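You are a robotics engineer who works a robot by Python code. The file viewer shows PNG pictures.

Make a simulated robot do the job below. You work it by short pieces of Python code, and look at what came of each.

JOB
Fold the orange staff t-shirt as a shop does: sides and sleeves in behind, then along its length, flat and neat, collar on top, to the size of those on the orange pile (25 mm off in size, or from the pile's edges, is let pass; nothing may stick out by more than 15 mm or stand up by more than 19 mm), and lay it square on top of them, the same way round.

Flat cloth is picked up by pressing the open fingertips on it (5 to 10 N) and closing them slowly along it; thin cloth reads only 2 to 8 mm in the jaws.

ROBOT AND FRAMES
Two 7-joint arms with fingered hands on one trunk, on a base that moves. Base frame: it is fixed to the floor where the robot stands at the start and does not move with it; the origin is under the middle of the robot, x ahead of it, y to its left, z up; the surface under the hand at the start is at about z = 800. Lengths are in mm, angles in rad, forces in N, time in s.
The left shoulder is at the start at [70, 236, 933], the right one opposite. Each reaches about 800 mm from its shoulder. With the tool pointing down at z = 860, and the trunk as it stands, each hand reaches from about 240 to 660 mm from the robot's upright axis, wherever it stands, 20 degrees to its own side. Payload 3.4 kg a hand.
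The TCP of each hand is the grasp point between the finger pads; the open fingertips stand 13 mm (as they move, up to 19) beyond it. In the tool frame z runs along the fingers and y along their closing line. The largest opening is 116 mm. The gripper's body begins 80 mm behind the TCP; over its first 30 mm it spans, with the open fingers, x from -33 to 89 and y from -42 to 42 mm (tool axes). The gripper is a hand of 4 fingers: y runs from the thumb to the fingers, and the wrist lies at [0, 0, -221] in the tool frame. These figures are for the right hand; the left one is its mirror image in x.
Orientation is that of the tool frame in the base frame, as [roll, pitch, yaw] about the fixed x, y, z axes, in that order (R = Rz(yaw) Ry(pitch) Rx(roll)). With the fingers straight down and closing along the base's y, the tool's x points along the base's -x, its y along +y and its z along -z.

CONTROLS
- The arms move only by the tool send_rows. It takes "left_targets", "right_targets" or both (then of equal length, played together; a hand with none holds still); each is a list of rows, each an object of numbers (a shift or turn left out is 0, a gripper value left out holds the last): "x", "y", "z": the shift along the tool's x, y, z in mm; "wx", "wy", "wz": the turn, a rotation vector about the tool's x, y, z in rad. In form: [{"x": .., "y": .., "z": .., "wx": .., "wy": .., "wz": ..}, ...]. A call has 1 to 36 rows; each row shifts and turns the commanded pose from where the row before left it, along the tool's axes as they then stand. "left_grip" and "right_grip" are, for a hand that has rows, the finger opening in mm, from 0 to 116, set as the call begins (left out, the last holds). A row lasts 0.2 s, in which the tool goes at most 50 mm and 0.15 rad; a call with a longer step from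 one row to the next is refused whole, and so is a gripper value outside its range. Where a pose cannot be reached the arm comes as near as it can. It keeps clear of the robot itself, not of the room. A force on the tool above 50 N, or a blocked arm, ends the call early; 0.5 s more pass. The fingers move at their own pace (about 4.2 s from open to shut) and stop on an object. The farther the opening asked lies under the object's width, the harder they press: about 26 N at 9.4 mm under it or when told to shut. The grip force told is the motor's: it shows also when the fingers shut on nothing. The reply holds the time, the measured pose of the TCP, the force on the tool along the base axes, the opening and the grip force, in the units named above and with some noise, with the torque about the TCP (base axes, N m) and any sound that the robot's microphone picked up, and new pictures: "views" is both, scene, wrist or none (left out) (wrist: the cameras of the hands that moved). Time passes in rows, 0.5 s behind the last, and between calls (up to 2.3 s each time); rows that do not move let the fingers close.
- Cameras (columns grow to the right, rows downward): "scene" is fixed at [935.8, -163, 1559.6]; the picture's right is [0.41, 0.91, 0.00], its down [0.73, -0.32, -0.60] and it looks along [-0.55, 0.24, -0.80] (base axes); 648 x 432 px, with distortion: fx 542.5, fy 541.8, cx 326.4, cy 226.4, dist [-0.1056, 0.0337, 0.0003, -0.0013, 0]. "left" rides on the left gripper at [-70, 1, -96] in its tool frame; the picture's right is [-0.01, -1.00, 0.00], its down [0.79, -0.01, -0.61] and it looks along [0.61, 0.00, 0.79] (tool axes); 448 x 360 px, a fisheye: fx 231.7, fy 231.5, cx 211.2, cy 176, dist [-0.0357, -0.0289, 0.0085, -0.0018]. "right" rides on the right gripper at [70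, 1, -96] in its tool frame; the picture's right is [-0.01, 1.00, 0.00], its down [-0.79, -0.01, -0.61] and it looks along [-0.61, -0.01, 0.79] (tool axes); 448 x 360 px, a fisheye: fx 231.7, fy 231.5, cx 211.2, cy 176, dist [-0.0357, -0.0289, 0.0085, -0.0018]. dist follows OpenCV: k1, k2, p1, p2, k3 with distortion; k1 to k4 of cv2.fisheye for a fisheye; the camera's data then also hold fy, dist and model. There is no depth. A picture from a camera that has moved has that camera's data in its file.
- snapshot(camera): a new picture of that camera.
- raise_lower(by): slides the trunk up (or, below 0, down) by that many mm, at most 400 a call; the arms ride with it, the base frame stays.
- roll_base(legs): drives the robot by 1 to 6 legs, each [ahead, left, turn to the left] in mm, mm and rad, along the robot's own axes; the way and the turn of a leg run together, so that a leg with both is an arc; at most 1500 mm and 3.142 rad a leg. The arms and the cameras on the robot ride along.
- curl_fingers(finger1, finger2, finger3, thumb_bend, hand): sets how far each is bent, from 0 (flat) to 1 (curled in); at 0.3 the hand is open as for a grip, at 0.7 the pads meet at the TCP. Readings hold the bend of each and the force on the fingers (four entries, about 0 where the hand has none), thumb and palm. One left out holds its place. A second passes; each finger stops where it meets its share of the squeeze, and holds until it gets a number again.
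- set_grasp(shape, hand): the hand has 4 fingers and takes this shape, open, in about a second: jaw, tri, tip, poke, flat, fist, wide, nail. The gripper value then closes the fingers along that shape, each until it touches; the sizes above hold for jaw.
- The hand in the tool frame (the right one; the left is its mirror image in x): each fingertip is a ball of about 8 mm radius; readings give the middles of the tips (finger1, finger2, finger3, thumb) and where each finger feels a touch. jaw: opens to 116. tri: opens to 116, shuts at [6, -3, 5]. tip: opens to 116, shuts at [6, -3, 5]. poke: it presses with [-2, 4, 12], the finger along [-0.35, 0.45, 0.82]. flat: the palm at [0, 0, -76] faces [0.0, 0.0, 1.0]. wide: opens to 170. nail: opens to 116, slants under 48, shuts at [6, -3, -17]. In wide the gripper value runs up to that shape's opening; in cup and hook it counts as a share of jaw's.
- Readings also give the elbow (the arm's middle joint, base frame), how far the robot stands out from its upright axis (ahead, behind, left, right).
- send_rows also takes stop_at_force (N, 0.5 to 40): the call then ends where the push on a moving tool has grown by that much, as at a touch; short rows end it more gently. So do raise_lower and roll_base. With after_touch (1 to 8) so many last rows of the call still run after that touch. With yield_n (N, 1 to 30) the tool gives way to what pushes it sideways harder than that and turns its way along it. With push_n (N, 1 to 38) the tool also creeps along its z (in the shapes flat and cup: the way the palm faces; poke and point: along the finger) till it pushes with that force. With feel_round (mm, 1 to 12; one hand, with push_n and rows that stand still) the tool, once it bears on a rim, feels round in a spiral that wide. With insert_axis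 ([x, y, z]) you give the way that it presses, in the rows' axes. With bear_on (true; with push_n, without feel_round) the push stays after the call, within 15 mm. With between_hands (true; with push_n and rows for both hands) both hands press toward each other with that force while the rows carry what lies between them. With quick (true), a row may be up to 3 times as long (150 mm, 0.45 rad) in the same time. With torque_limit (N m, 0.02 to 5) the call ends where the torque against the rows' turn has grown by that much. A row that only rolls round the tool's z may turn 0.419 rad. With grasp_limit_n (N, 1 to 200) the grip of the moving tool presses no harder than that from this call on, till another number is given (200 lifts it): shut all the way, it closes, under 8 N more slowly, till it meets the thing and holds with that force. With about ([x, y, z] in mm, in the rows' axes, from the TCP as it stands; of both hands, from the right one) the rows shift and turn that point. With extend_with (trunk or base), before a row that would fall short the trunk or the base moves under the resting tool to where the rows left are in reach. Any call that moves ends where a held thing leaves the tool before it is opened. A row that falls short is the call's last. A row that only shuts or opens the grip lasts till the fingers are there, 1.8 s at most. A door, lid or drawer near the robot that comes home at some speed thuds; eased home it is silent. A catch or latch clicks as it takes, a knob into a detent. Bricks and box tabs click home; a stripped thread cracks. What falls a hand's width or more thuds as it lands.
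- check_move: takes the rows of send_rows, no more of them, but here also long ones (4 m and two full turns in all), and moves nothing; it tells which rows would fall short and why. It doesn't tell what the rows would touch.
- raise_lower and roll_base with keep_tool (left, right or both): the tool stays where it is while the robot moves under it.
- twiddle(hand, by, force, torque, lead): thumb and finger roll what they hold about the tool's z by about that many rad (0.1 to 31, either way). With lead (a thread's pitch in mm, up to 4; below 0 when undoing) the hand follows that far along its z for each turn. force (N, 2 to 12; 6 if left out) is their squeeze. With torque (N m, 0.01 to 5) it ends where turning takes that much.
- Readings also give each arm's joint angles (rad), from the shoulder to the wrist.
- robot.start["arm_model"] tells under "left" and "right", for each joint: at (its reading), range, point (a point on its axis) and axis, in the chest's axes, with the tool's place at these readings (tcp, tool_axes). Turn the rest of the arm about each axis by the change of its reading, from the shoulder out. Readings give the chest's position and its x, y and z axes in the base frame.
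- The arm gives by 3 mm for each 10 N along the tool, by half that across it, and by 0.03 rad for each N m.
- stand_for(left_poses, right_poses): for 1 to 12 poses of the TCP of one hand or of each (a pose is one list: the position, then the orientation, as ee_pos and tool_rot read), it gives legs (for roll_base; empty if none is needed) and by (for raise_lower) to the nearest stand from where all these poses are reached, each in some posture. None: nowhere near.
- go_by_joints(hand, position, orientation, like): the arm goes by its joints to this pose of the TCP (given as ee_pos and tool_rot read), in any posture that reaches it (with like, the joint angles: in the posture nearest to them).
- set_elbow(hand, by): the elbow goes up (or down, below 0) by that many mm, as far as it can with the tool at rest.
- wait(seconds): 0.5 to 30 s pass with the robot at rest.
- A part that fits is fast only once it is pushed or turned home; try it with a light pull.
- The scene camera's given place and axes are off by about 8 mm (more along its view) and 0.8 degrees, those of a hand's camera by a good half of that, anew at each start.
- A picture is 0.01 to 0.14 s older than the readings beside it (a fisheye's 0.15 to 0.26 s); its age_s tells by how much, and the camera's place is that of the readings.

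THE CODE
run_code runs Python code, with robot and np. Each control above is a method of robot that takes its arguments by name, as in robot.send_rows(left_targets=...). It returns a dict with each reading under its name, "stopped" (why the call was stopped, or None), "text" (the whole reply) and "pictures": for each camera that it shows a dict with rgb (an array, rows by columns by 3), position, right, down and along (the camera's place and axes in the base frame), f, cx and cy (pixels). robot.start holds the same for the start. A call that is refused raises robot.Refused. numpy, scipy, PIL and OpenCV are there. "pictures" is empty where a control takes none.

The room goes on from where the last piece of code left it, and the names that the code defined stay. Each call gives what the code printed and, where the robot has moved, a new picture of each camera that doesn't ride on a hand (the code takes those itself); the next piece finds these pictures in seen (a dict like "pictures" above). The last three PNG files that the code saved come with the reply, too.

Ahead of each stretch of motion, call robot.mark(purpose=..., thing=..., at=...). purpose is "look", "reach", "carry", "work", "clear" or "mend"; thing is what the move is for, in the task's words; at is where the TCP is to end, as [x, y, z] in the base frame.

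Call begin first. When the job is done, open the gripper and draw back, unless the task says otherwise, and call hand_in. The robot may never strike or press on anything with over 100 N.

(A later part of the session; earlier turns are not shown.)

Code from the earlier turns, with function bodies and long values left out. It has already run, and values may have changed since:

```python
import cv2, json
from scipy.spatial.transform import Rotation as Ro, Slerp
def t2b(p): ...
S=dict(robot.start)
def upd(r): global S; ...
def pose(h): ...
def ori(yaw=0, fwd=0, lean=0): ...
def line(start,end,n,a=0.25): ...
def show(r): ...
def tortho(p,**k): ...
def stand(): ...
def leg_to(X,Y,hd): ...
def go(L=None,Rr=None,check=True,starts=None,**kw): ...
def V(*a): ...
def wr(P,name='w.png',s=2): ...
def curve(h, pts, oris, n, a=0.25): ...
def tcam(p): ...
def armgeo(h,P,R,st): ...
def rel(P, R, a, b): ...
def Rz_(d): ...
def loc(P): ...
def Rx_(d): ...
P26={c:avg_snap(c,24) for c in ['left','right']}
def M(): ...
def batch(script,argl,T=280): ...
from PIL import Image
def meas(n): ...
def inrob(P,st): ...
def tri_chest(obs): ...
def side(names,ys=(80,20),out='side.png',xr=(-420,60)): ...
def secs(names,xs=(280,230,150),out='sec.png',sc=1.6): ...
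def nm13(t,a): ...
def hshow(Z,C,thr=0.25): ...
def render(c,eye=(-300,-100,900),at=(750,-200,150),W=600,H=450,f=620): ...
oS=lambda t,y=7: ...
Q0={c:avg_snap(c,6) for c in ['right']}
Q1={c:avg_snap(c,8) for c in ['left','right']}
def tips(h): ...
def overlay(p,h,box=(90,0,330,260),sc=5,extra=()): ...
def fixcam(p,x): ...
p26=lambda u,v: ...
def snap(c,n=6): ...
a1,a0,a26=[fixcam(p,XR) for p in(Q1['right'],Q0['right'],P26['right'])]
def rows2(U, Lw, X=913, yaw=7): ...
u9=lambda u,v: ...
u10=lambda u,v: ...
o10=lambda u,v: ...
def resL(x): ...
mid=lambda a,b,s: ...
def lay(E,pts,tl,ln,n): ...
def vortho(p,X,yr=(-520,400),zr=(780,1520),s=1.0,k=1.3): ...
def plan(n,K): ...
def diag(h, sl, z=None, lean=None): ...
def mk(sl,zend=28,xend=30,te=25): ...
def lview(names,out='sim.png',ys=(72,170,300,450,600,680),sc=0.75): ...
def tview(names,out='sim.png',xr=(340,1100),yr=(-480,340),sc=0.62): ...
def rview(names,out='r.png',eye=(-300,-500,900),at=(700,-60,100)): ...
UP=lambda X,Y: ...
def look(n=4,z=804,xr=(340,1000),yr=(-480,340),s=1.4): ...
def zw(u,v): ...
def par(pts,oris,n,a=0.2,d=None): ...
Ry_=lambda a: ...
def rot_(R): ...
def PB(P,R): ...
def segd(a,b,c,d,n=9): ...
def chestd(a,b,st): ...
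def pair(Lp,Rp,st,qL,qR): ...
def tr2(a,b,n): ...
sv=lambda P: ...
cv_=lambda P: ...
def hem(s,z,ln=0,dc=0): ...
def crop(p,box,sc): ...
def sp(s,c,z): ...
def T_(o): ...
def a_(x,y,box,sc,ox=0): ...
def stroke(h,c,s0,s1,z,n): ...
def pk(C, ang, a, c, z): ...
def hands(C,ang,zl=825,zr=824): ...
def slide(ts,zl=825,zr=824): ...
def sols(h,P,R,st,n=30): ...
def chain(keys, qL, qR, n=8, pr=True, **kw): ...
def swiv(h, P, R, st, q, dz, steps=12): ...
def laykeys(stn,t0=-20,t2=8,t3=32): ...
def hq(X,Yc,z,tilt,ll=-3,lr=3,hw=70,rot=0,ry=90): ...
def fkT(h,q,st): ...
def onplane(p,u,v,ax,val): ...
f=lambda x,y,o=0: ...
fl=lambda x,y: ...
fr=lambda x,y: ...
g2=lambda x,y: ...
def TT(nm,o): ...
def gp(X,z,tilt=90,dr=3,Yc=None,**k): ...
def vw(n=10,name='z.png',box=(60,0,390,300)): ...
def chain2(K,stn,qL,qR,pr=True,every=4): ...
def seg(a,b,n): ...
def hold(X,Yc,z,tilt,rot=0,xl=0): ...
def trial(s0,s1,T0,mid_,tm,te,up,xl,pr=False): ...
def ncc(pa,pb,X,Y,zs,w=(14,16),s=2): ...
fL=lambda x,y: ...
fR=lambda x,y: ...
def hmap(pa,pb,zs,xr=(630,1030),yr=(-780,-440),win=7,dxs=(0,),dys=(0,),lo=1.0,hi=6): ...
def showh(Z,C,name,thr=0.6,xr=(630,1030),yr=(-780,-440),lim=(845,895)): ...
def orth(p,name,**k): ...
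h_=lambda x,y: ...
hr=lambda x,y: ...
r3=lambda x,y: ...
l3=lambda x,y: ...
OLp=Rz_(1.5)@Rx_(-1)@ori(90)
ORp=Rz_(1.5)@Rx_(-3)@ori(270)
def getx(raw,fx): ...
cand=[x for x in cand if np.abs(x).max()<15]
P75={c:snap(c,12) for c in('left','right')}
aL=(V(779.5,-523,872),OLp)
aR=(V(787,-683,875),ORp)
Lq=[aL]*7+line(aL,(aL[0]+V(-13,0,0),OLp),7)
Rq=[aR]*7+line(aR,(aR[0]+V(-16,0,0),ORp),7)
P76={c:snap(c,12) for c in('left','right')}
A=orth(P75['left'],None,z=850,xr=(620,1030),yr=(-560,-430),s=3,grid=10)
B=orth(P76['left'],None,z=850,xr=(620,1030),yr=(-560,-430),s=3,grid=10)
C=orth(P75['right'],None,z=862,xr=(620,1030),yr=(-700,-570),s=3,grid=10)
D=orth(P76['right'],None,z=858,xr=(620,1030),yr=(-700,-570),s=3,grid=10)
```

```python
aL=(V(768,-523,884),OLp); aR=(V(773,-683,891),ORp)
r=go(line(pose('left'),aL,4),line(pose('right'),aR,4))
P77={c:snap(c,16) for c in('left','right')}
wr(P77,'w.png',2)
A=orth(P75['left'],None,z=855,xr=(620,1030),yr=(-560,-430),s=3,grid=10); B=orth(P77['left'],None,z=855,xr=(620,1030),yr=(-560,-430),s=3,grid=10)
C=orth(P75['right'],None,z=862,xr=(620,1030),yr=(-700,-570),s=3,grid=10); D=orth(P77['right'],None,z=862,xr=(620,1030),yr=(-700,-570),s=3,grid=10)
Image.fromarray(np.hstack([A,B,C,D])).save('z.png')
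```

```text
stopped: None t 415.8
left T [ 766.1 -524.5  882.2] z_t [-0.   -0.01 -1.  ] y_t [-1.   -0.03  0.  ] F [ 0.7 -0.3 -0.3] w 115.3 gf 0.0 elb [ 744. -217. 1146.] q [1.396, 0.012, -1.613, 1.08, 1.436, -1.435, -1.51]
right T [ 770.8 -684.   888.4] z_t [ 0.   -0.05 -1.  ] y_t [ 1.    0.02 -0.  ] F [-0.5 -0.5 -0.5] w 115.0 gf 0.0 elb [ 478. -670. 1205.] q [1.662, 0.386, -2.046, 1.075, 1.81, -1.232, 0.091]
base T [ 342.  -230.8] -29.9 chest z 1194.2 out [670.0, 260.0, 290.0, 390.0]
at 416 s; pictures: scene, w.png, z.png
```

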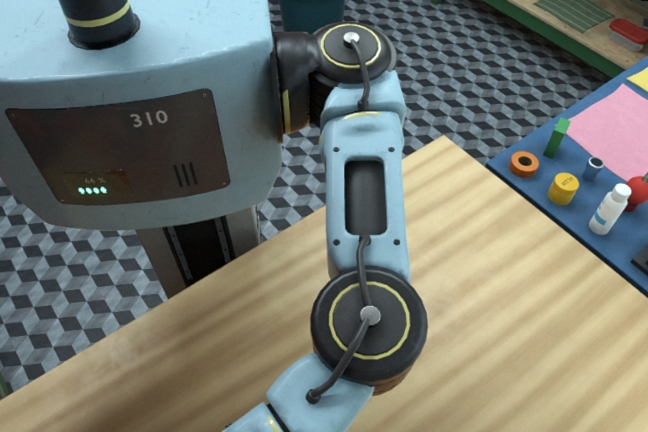

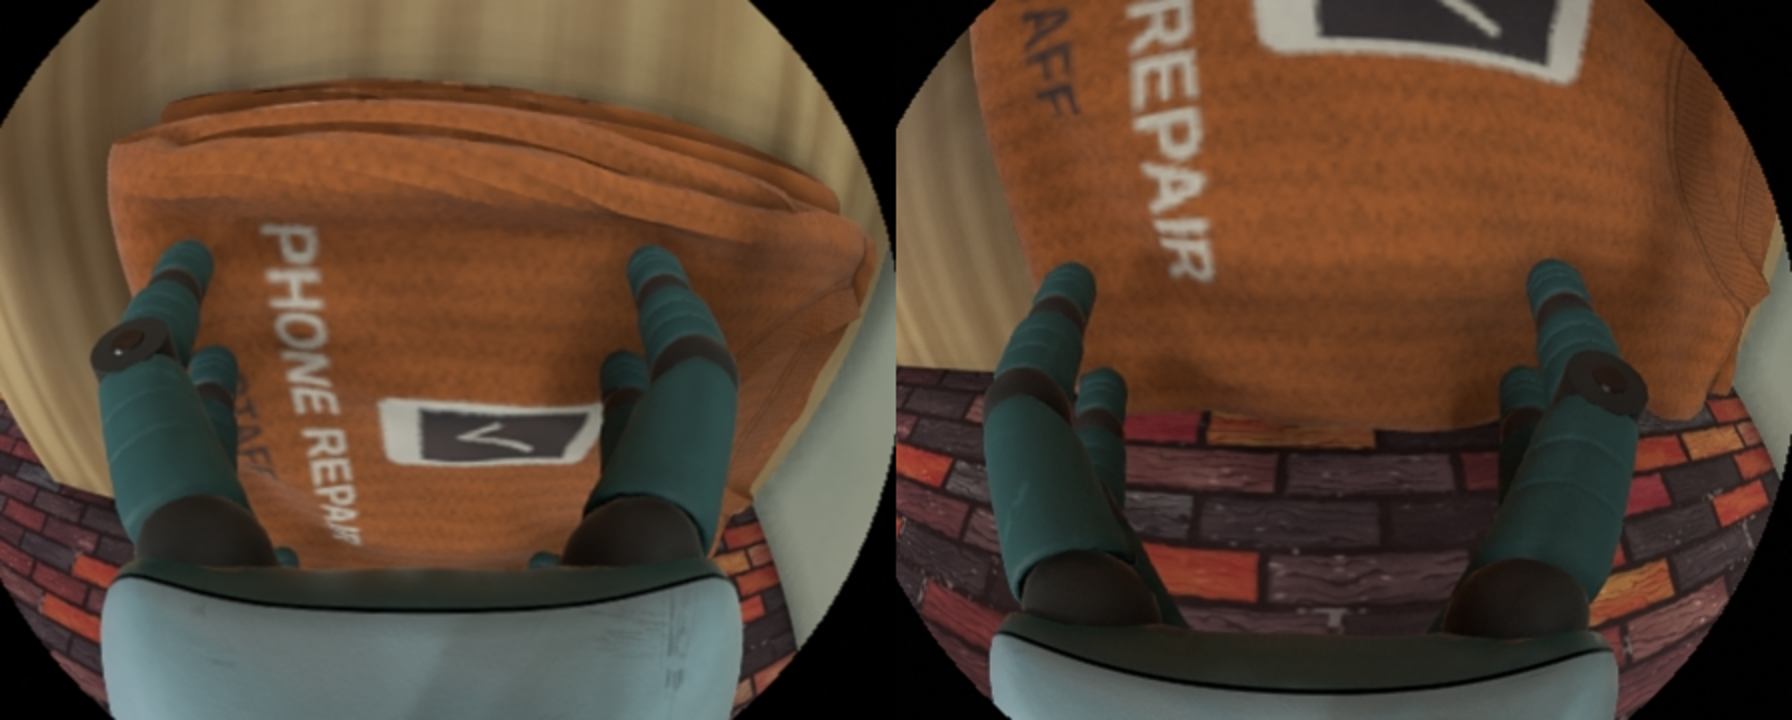

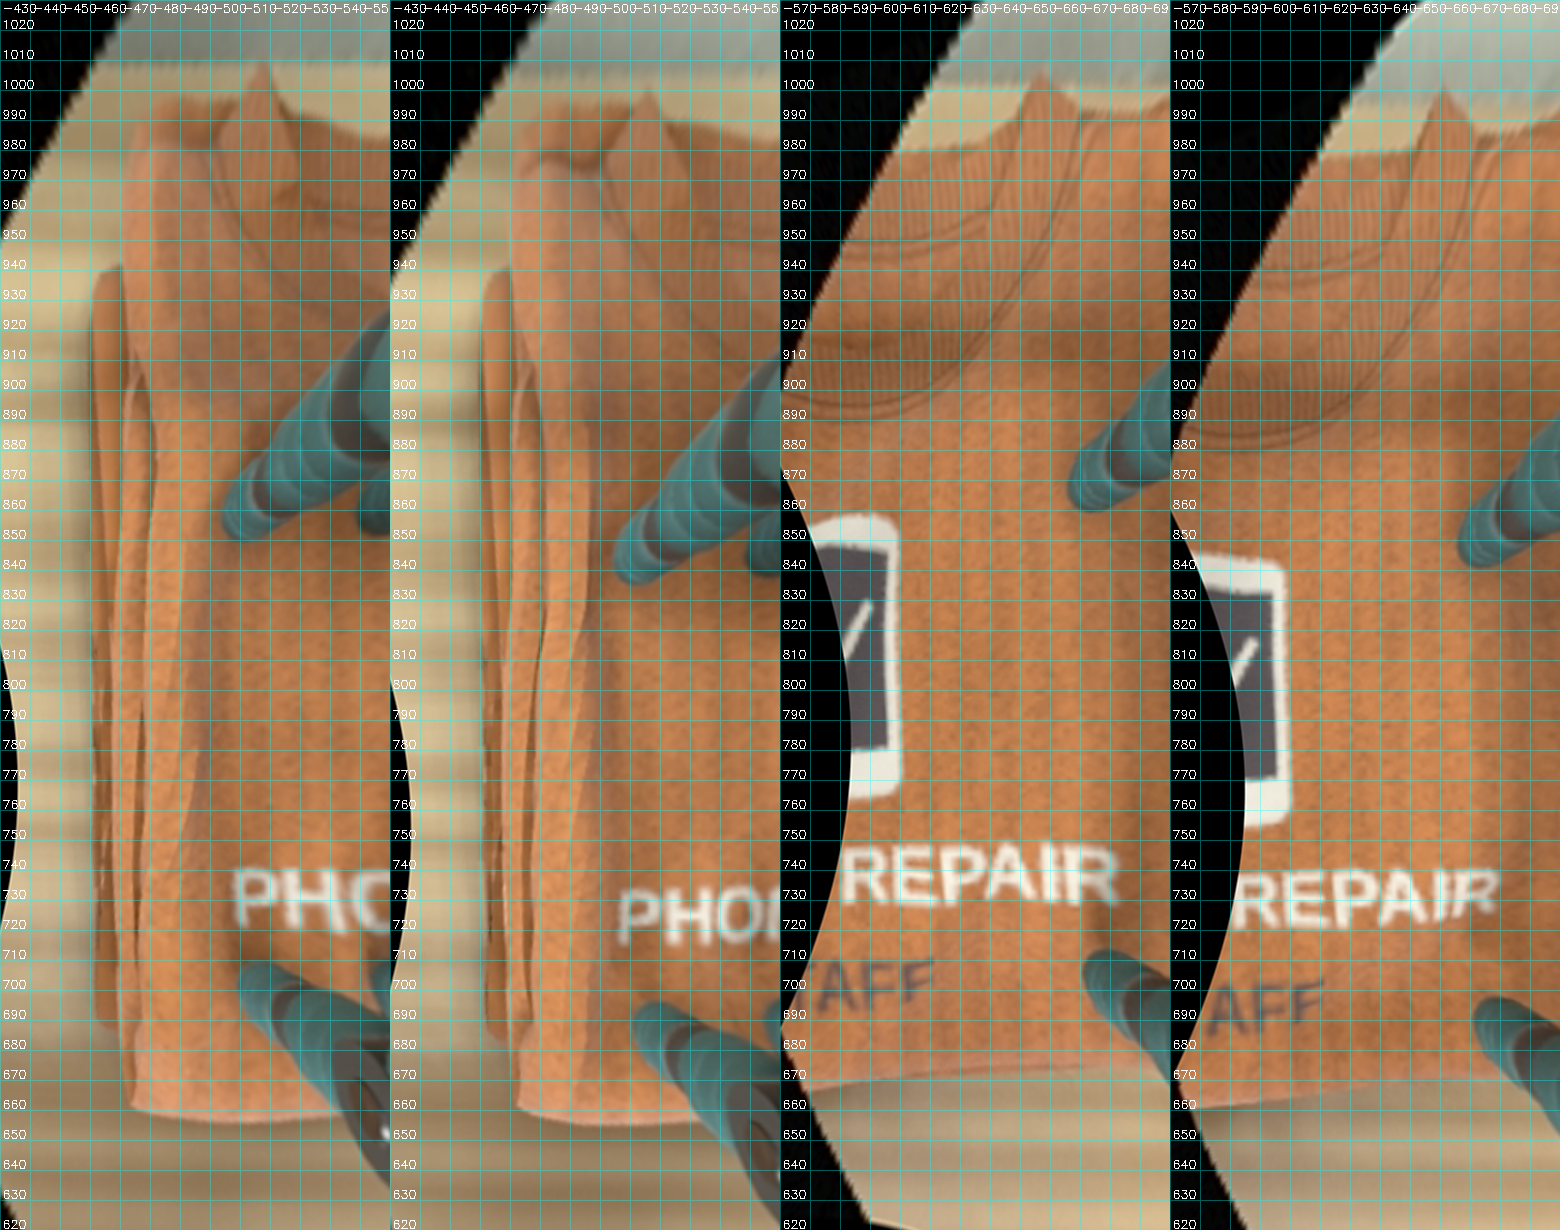

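```python
st=stand(); qL=np.array(S['left_joint angles']); qR=np.array(S['right_joint angles'])
def Of(h,t,ln): return Rz_(2)@ori(0,t)@ori(0).T@Rx_(ln)@ori(90 if h=='left' else 270)
for s2 in [(225,-228,-31),(205,-228,-31),(225,-215,-31)]:
    s2=(*s2,st[3]); u1=(V(785,-523,912),Of('left',14,-1)); u2=(V(792,-683,912),Of('right',14,-1))
    o=pair(line(pose('left'),u1,4),line(pose('right'),u2,4),st,qL,qR)
    pl2=rel(*u1,st,s2); pr2=rel(*u2,st,s2)
    Lq=line(pl2,(V(670,-523,860),u1[1]),6)+[(V(660,-523,868),u1[1])]; Rq=line(pr2,(V(678,-683,860),u2[1]),6)+[(V(668,-683,868),u2[1])]
    o=pair(Lq,Rq,s2,o[0],o[1]); print(s2,pl2[0].round(),pr2[0].round(),[np.round(x,2) for x in o],'worst elbow',np.round(armgeo('right',*Rq[-1],s2)))
```

```text
(225, -228, -31, 1194.2) [ 662. -529.  912.] [ 666. -689.  912.] [array([ 1.42,  0.01, -1.74,  1.19,  1.25, -1.4 , -1.32]), array([ 1.61,  0.48, -2.03,  1.2 ,  1.73, -0.94,  0.12]), np.int64(0), np.int64(0), np.int64(160), np.int64(109), array([ 628., -224., 1149.]), array([ 330., -689., 1193.])] worst elbow [ 508. -694.]
(205, -228, -31, 1194.2) [ 642. -529.  912.] [ 646. -689.  912.] [array([ 1.42,  0.02, -1.74,  1.13,  1.26, -1.38, -1.38]), array([ 1.58,  0.4 , -2.01,  1.07,  1.77, -0.96,  0.06]), np.int64(0), np.int64(0), np.int64(160), np.int64(109), array([ 609., -224., 1149.]), array([ 328., -675., 1186.])] worst elbow [ 526. -680.]
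(225, -215, -31, 1194.2) [ 662. -516.  912.] [ 666. -676.  912.] [array([ 1.41, -0.04, -1.74,  1.1 ,  1.26, -1.39, -1.35]), array([ 1.6 ,  0.49, -2.02,  1.16,  1.75, -0.94,  0.07]), np.int64(0), np.int64(0), np.int64(160), np.int64(104), array([ 618., -224., 1148.]), array([ 329., -677., 1191.])] worst elbow [ 514. -682.]
at 416 s; pictures: none, as the robot has not moved
```

```python
robot.mark(purpose='mend',thing='orange staff t-shirt',at=t2b(V(678,-683,860)).tolist())
u1=(V(790,-526,914),Of('left',14,-1)); u2=(V(798,-684,914),Of('right',14,-1))
Lq=par([pose('left')[0],pose('left')[0]+V(4,0,17),u1[0]],[pose('left')[1],Of('left',3,-1),u1[1]],7); Rq=par([pose('right')[0],pose('right')[0]+V(4,0,15),u2[0]],[pose('right')[1],Of('right',3,-2),u2[1]],7)
r=go(Lq,Rq,left_grip=32,right_grip=32)
r=upd(robot.roll_base(legs=[leg_to(218,-223,-30.5)])); show(r)
P78={c:snap(c,16) for c in('left','right')}
wr(P78,'w.png',2)
A=orth(P78['left'],None,z=852,xr=(610,760),yr=(-620,-430),s=4,grid=10); B=orth(P78['right'],None,z=852,xr=(610,760),yr=(-780,-590),s=4,grid=10)
Image.fromarray(np.hstack([A,B])).save('z.png'); print(tcam(P78['left'])['position'].round(),tcam(P78['right'])['position'].round(),tips('left').round(),tips('right').round())
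```

```text
stopped: None t 417.8
left T [ 790.2 -525.3  913.7] z_t [ 0.24 -0.01 -0.97] y_t [-0.97 -0.04 -0.24] F [-0.5 -0.9 -0.5] w 31.6 gf 0.0 elb [ 747. -218. 1170.] q [1.491, 0.01, -1.674, 1.192, 1.292, -1.47, -1.372]
right T [ 798.4 -684.3  914.1] z_t [ 0.24 -0.01 -0.97] y_t [0.97 0.04 0.24] F [-0.4 -0.6 -0.3] w 29.4 gf 0.1 elb [ 450. -692. 1217.] q [1.71, 0.511, -2.018, 1.236, 1.772, -1.021, 0.122]
base T [ 342.  -230.8] -29.9 chest z 1194.5 out [680.0, 260.0, 290.0, 420.0]
stopped: None t 419.5
left T [ 660.7 -523.1  914.6] z_t [ 0.25 -0.01 -0.97] y_t [-0.97 -0.02 -0.25] F [-0.2 -1.2  0.5] w 31.9 gf 0.0 elb [ 623. -217. 1170.] q [1.492, 0.007, -1.677, 1.192, 1.288, -1.473, -1.368]
right T [ 666.8 -682.3  914.9] z_t [ 0.24 -0.01 -0.97] y_t [0.97 0.02 0.24] F [-0.3 -1.4  0. ] w 31.0 gf 0.0 elb [ 320. -685. 1218.] q [1.712, 0.513, -2.018, 1.237, 1.77, -1.019, 0.122]
base T [ 221.4 -220.9] -30.6 chest z 1194.6 out [670.0, 260.0, 290.0, 420.0]
[ 634. -452. 1014.] [ 644. -607. 1010.] [[ 638. -505.  904.]
 [ 639. -542.  904.]
 [ 685. -542.  915.]
 [ 685. -505.  915.]] [[ 690. -663.  915.]
 [ 691. -700.  916.]
 [ 646. -702.  904.]
 [ 645. -664.  904.]]
at 420 s; pictures: scene, w.png, z.png
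```

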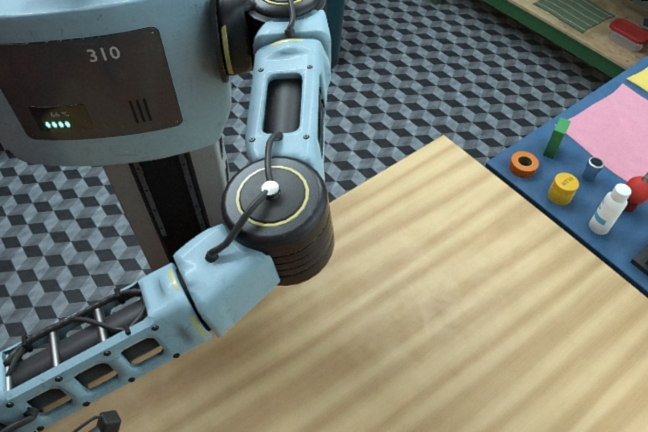

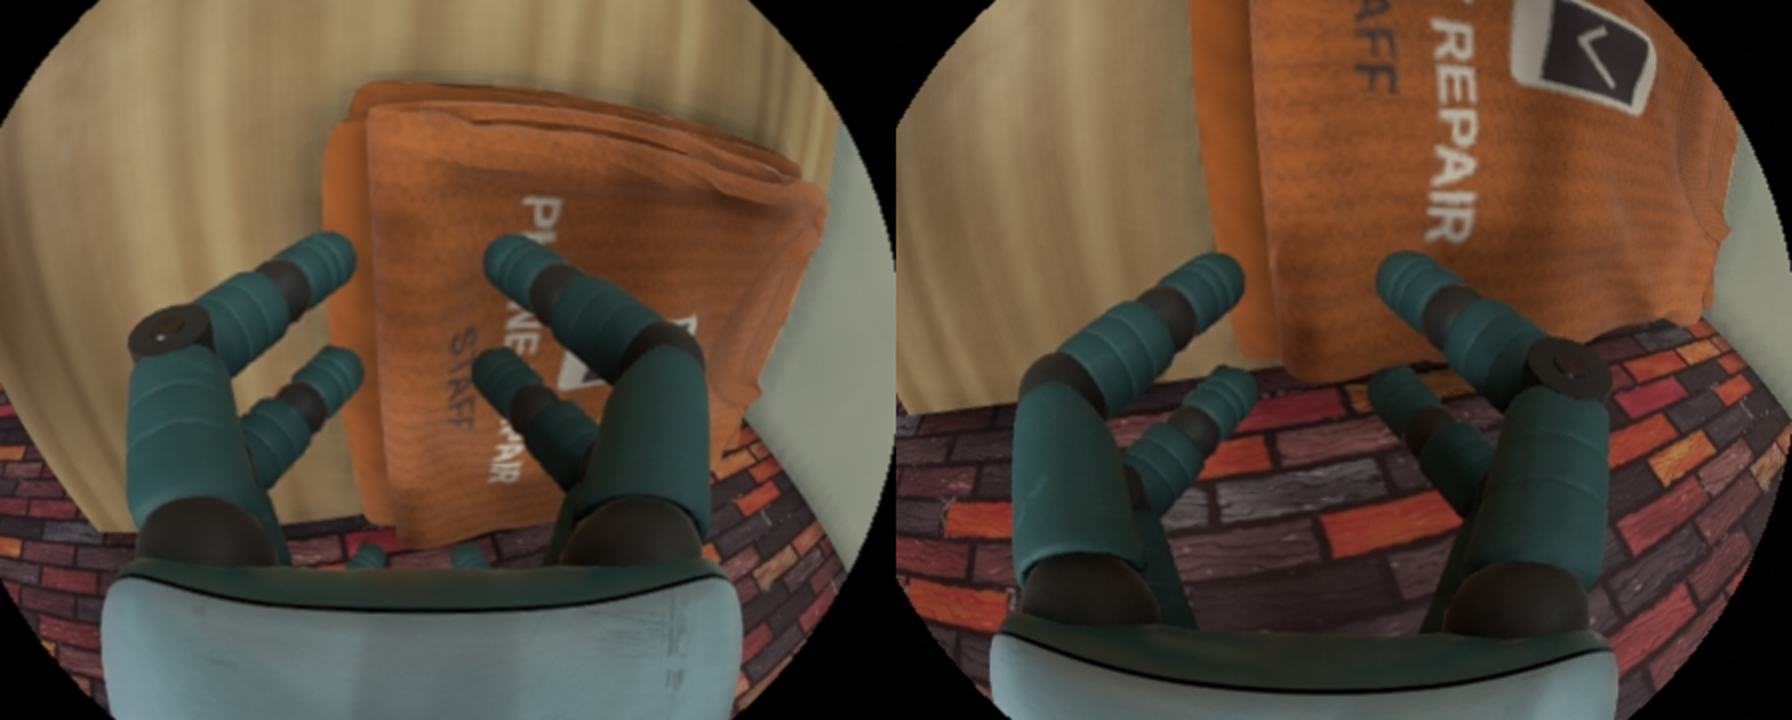

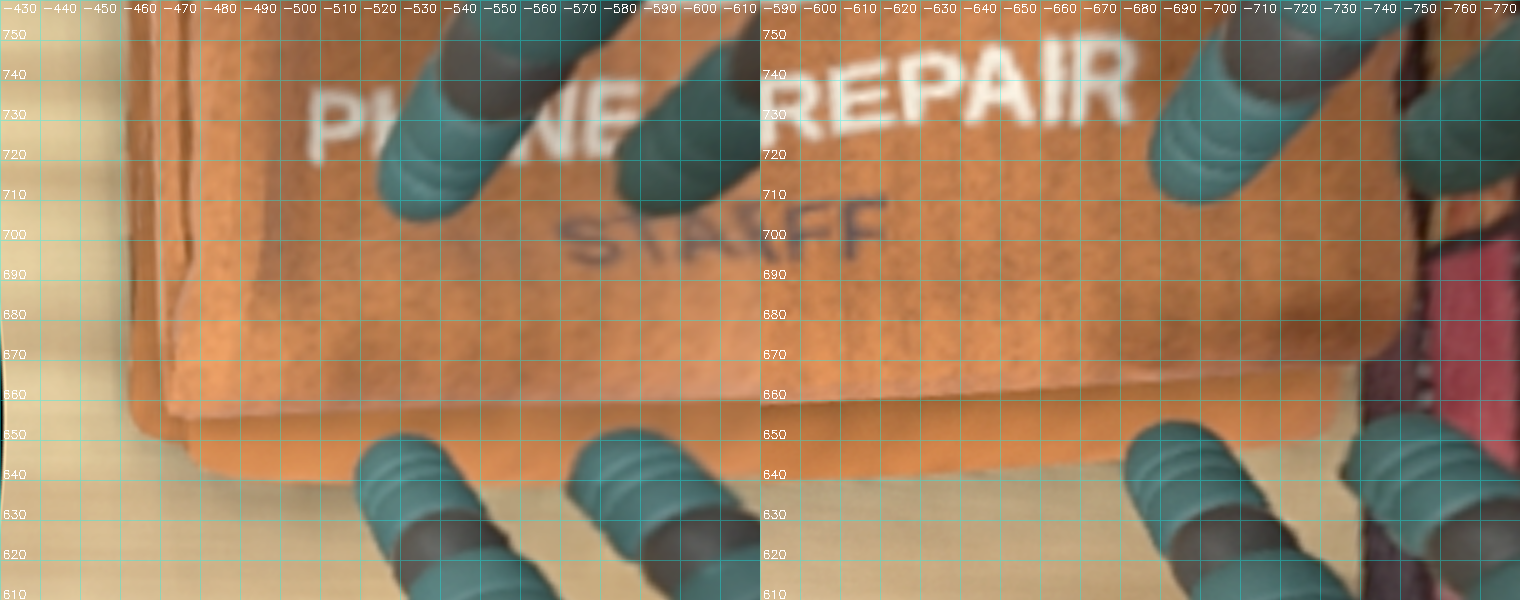

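```python
aL=(V(668.5,-523,860.3),Of('left',14,-1)); aR=(V(675.5,-682,860.6),Of('right',14,-1))
Lq=curve('left',[pose('left')[0],aL[0]+V(-1,0,22),aL[0]],[pose('left')[1],aL[1],aL[1]],7); Rq=curve('right',[pose('right')[0],aR[0]+V(-1,0,22),aR[0]],[pose('right')[1],aR[1],aR[1]],7)
r=go(Lq,Rq)
def vw2(n=12,box=(120,30,400,290),sc=3.2):
    P={c:snap(c,n) for c in('left','right')}
    Image.fromarray(np.hstack([crop(P[c],box,sc) for c in('left','right')]).astype(np.uint8)).save('z.png'); return P
P79=vw2(); print(tips('left').round(1),tips('right').round(1))
```

```text
stopped: None t 421.4
left T [ 669.9 -522.6  860.2] z_t [ 0.24 -0.   -0.97] y_t [-0.97 -0.03 -0.24] F [ 0.1 -0.8  0.3] w 32.2 gf 0.0 elb [ 614. -221. 1143.] q [1.395, -0.024, -1.721, 1.089, 1.227, -1.384, -1.391]
right T [ 677.1 -681.8  860. ] z_t [ 0.24 -0.01 -0.97] y_t [0.97 0.03 0.24] F [-0.6 -1.   0.9] w 31.0 gf 0.1 elb [ 336. -674. 1184.] q [1.578, 0.442, -2.005, 1.101, 1.744, -0.949, 0.073]
base T [ 221.3 -220.9] -30.4 chest z 1194.6 out [680.0, 260.0, 290.0, 400.0]
[[ 647.  -504.8  849.7]
 [ 648.4 -541.9  849.7]
 [ 694.4 -541.5  860.5]
 [ 694.  -504.5  860.5]] [[ 700.3 -662.1  860.5]
 [ 701.8 -699.7  861.3]
 [ 656.2 -701.5  849.5]
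 [ 655.2 -663.7  849. ]]
at 421 s; pictures: scene, z.png
```

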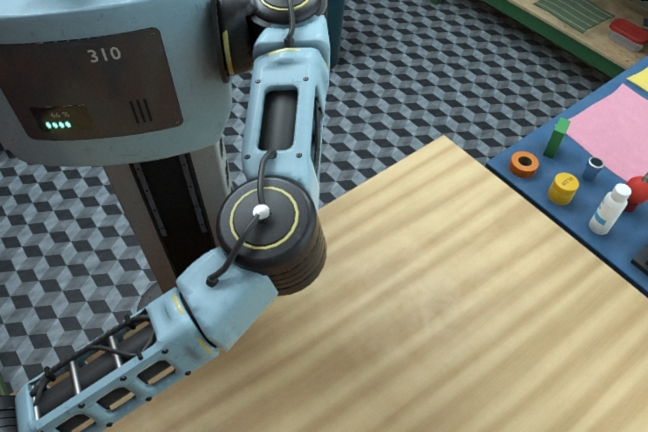

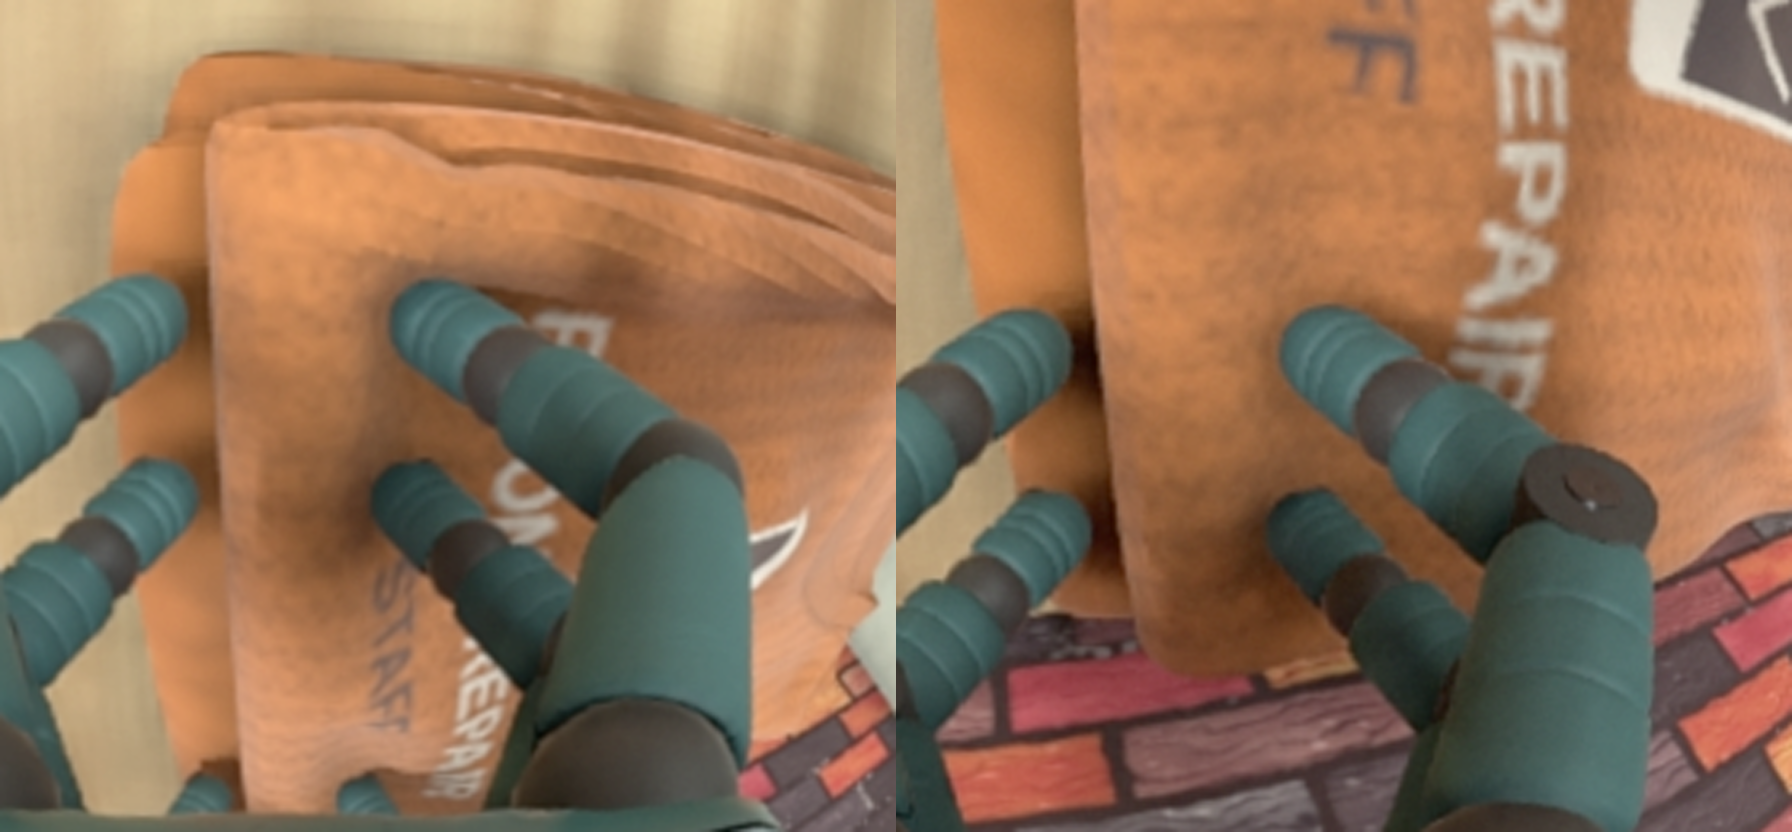

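```python
def pin(h,F,w,t):
    R=Of(h,t,-1); cl=Rz_(2)@V(np.cos(np.radians(t)),0,np.sin(np.radians(t)))
    return (F-cl*(w/2+8)-5*R[:,2],R)
FL=tips('left')[2:].mean(0); FR=tips('right')[:2].mean(0); print(FL,FR,pin('left',FL,32,14)[0],pin('right',FR,31,14)[0])
ws=[25,19.5,14,8.5,4,2,2,2]; tl=[15.5,17.5,20,23,25,26,26,26]
r=go([pin('left',FL,w,t) for w,t in zip(ws,tl)],[pin('right',FR,w,t) for w,t in zip(ws,tl)],left_grip=0,right_grip=0)
P80=vw2(); print(tips('left').round(1),tips('right').round(1),S['left_finger forces'],S['right_finger forces'])
```

```text
[ 694.20492089 -522.95352309  860.4584589 ] [ 701.00679871 -680.89994119  860.87320777] [ 669.72027543 -523.72123053  859.50307313] [ 677.00700558 -681.65071721  860.03878295]
stopped: None t 423.4
left T [ 683.2 -523.6  860.7] z_t [ 0.43 -0.01 -0.9 ] y_t [-0.9  -0.03 -0.43] F [-1.2 -1.8  1. ] w 0.0 gf 26.2 elb [ 610. -227. 1146.] q [1.417, -0.054, -1.813, 1.14, 1.073, -1.391, -1.253]
right T [ 690.6 -679.9  863.5] z_t [ 0.44  0.   -0.9 ] y_t [0.89 0.04 0.44] F [-0.4 -0.2  3.3] w 0.0 gf 25.4 elb [ 312. -692. 1188.] q [1.6, 0.55, -2.054, 1.278, 1.635, -0.675, 0.178]
base T [ 221.3 -220.9] -30.4 chest z 1194.0 out [680.0, 260.0, 290.0, 430.0]
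[[ 674.5 -505.3  851.2]
 [ 676.5 -542.8  851.4]
 [ 694.3 -542.4  858.8]
 [ 691.9 -504.9  859.1]] [[ 701.5 -660.   861. ]
 [ 701.5 -698.9  862.8]
 [ 685.5 -699.3  855.5]
 [ 685.6 -662.4  854.9]] [0.0, 0.0, 0.1, 0.0, 0.0, 0.0] [0.0, 0.0, 0.0, 0.1, 0.1, 0.0]
at 423 s; pictures: scene, z.png
```

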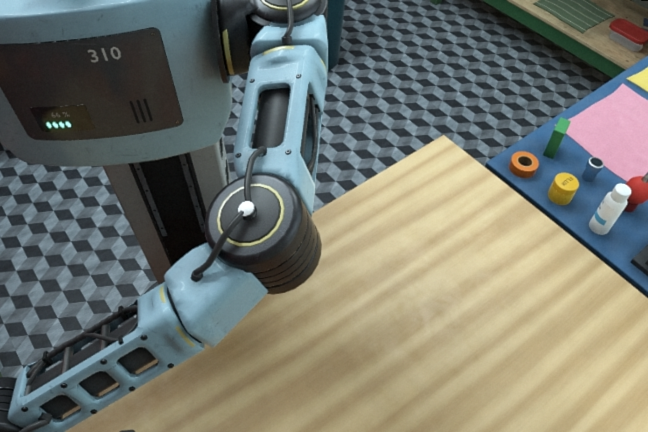

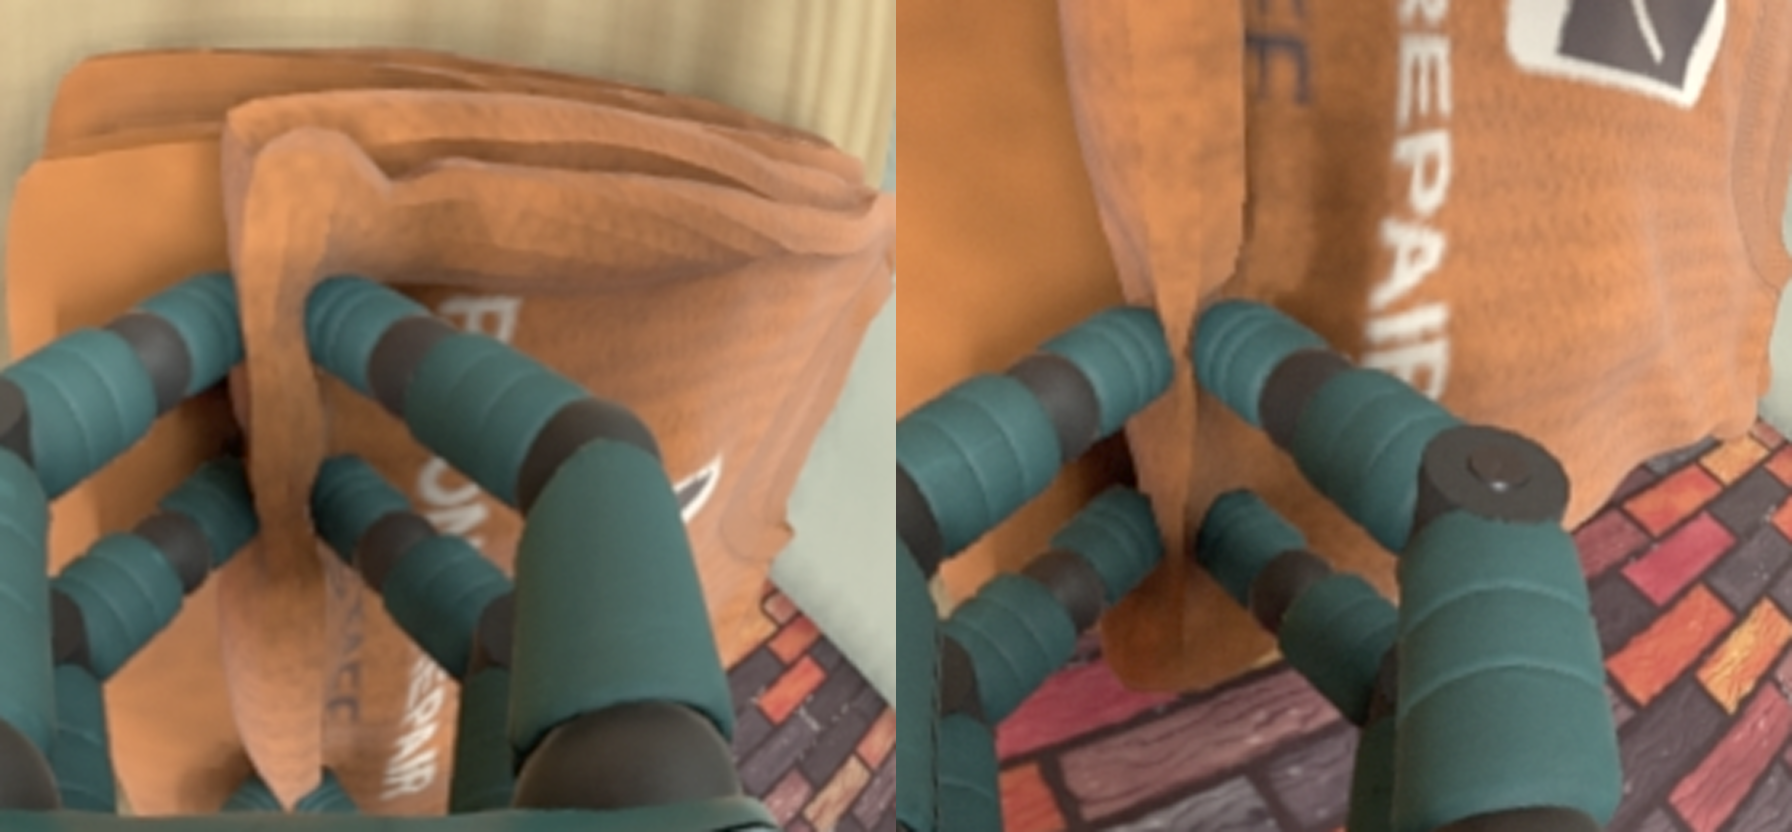

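```python
pl_,pr_=pose('left'),pose('right')
robot.mark(purpose='mend',thing='orange staff t-shirt',at=t2b(pr_[0]+V(-22,0,8)).tolist())
Lq=curve('left',[pl_[0],pl_[0]+V(-3,0,7),pl_[0]+V(-22,-0.7,9)],[pl_[1]]*3,8); Rq=curve('right',[pr_[0],pr_[0]+V(-3,0,6),pr_[0]+V(-22,-0.7,7)],[pr_[1]]*3,8)
r=go(Lq,Rq)
P81=vw2(16)
A=orth(P80['left'],None,z=850,xr=(620,1030),yr=(-560,-430),s=3,grid=10); B=orth(P81['left'],None,z=850,xr=(620,1030),yr=(-560,-430),s=3,grid=10); C=orth(P78['left'],None,z=850,xr=(620,1030),yr=(-560,-430),s=3,grid=10)
Image.fromarray(np.hstack([C,A,B])).save('l.png')
```

```text
stopped: None t 425.5
left T [ 662.  -524.7  869.1] z_t [ 0.43 -0.01 -0.9 ] y_t [-0.9  -0.03 -0.43] F [ 0.1 -0.8 -0.4] w 0.0 gf 25.8 elb [ 610. -230. 1154.] q [1.449, -0.065, -1.829, 1.208, 1.1, -1.422, -1.189]
right T [ 668.2 -681.7  868.6] z_t [ 0.44  0.   -0.9 ] y_t [0.9  0.04 0.44] F [ 0.3 -0.5 -0.5] w 0.0 gf 25.3 elb [ 292. -704. 1197.] q [1.641, 0.635, -2.077, 1.407, 1.58, -0.677, 0.239]
base T [ 221.3 -220.9] -30.4 chest z 1193.9 out [660.0, 260.0, 290.0, 460.0]
at 427 s; pictures: scene, z.png, l.png
```

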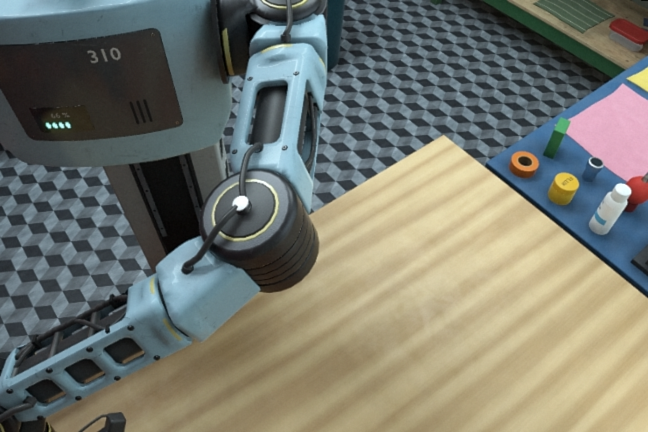

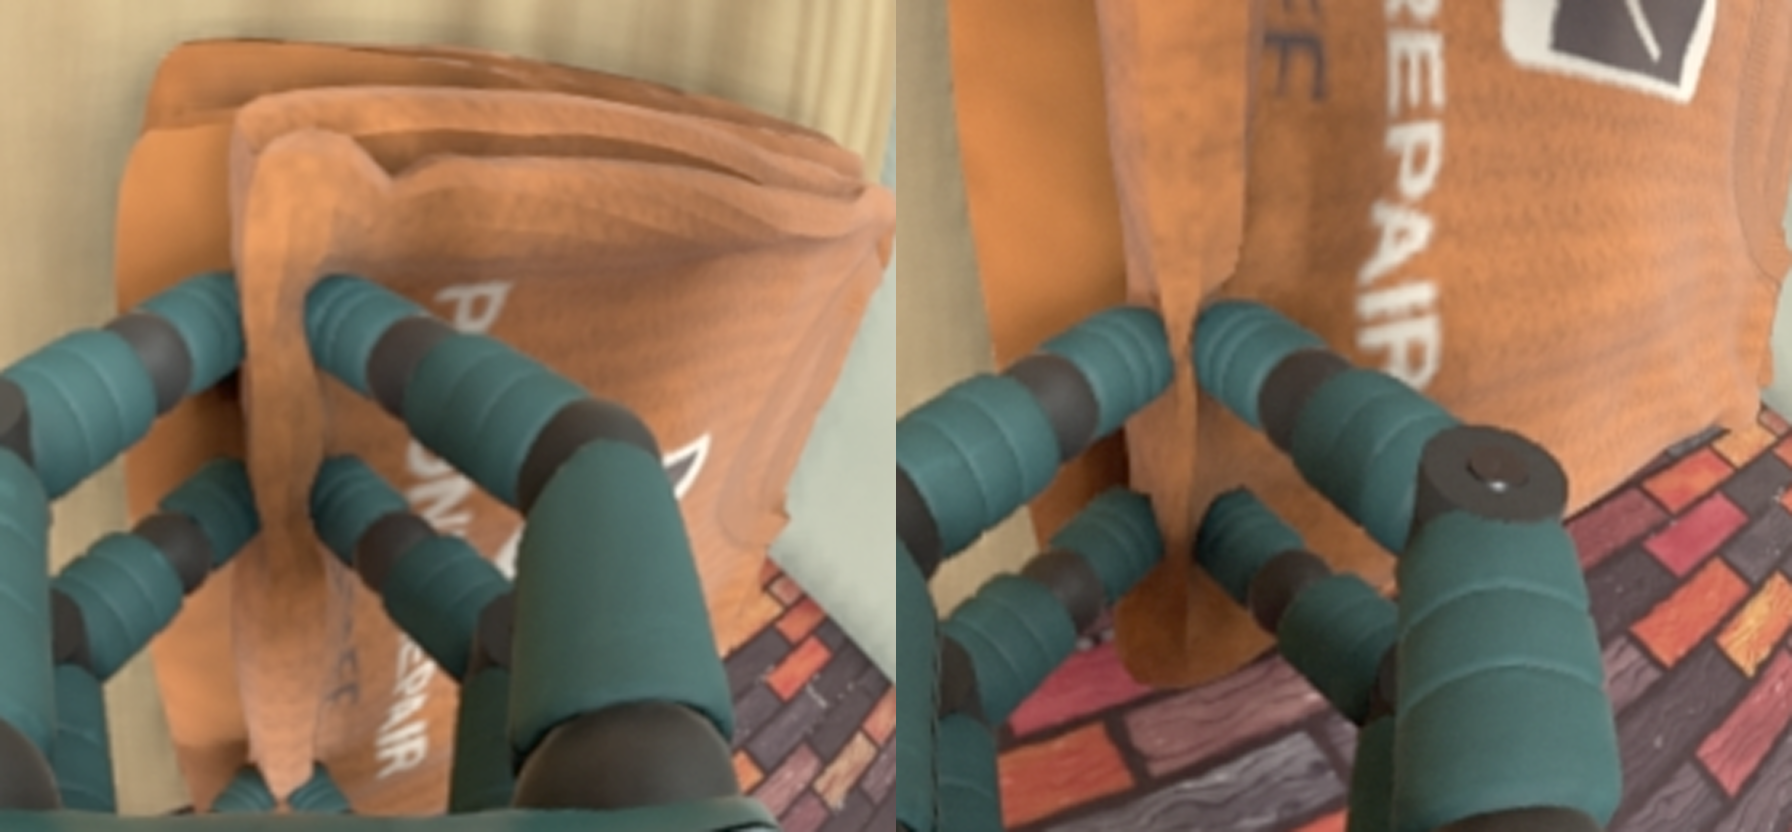

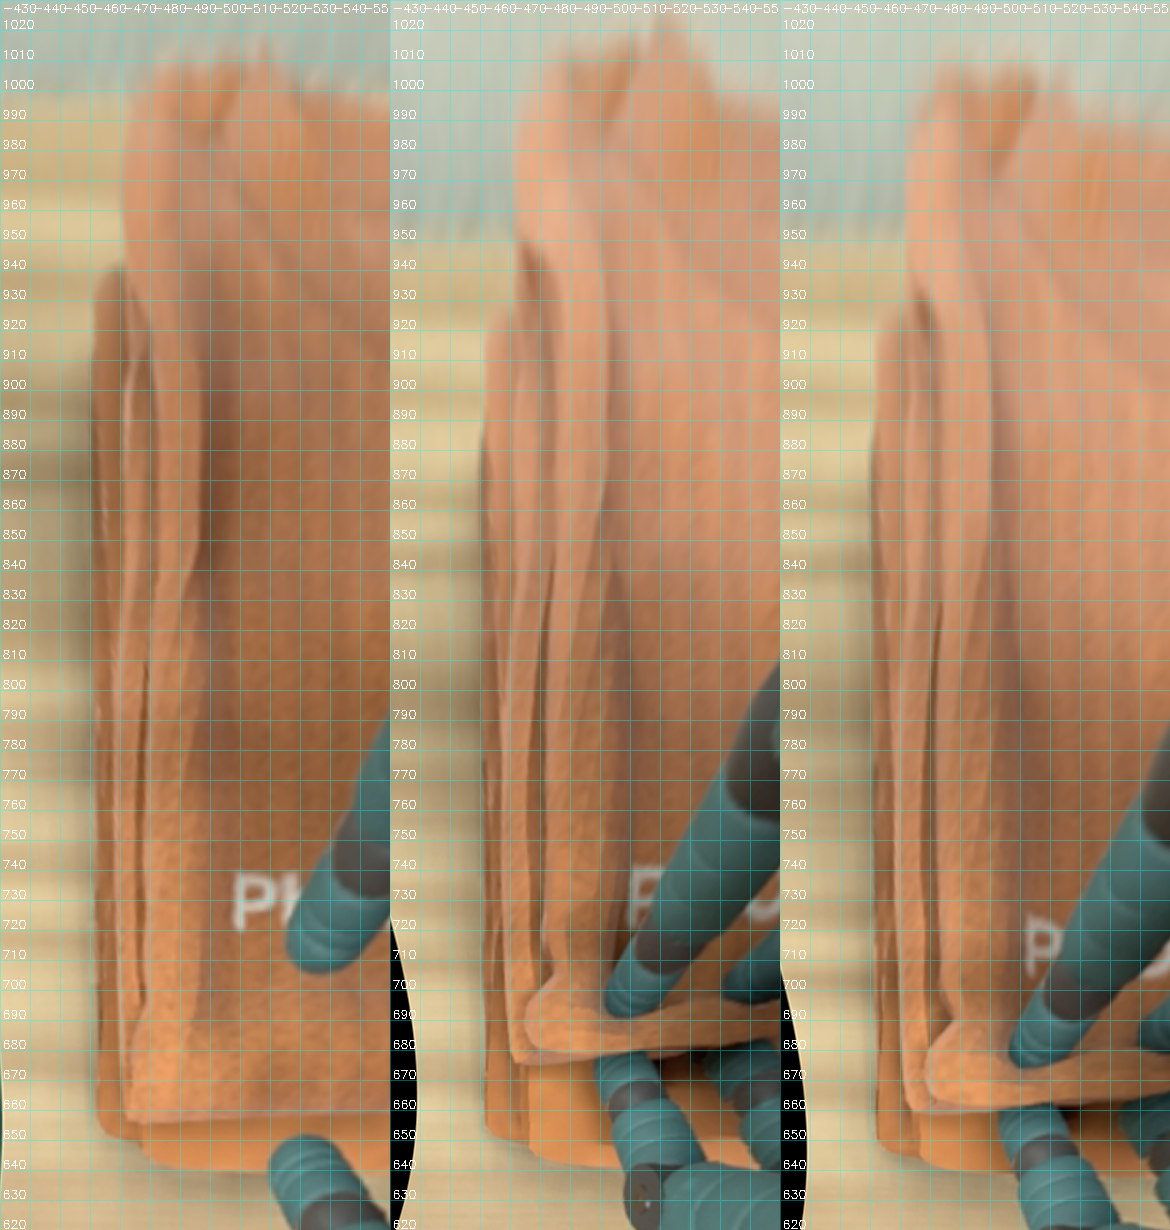

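```python
def strip(p,z,yr=(-480,-454),xr=(650,900),s=4):
    return tortho(dict(p,rgb=p['rgb'].astype(np.float32)),z=z,xr=xr,yr=yr,s=s,grid=0).sum(2)
ims=[]
for P in (P77,P78,P79,P80,P81):
    A=strip(P['left'],850,yr=(-500,-450),s=5); B=cv2.GaussianBlur(A,(0,0),2)-cv2.GaussianBlur(A,(0,0),sigmaX=2,sigmaY=30)
    ims.append(np.clip(128+B*9,0,255)); ims.append(np.full((A.shape[0],8),255))
Image.fromarray(np.hstack(ims).astype(np.uint8)).save('l.png')
```

```text
at 427 s; pictures: l.png
```

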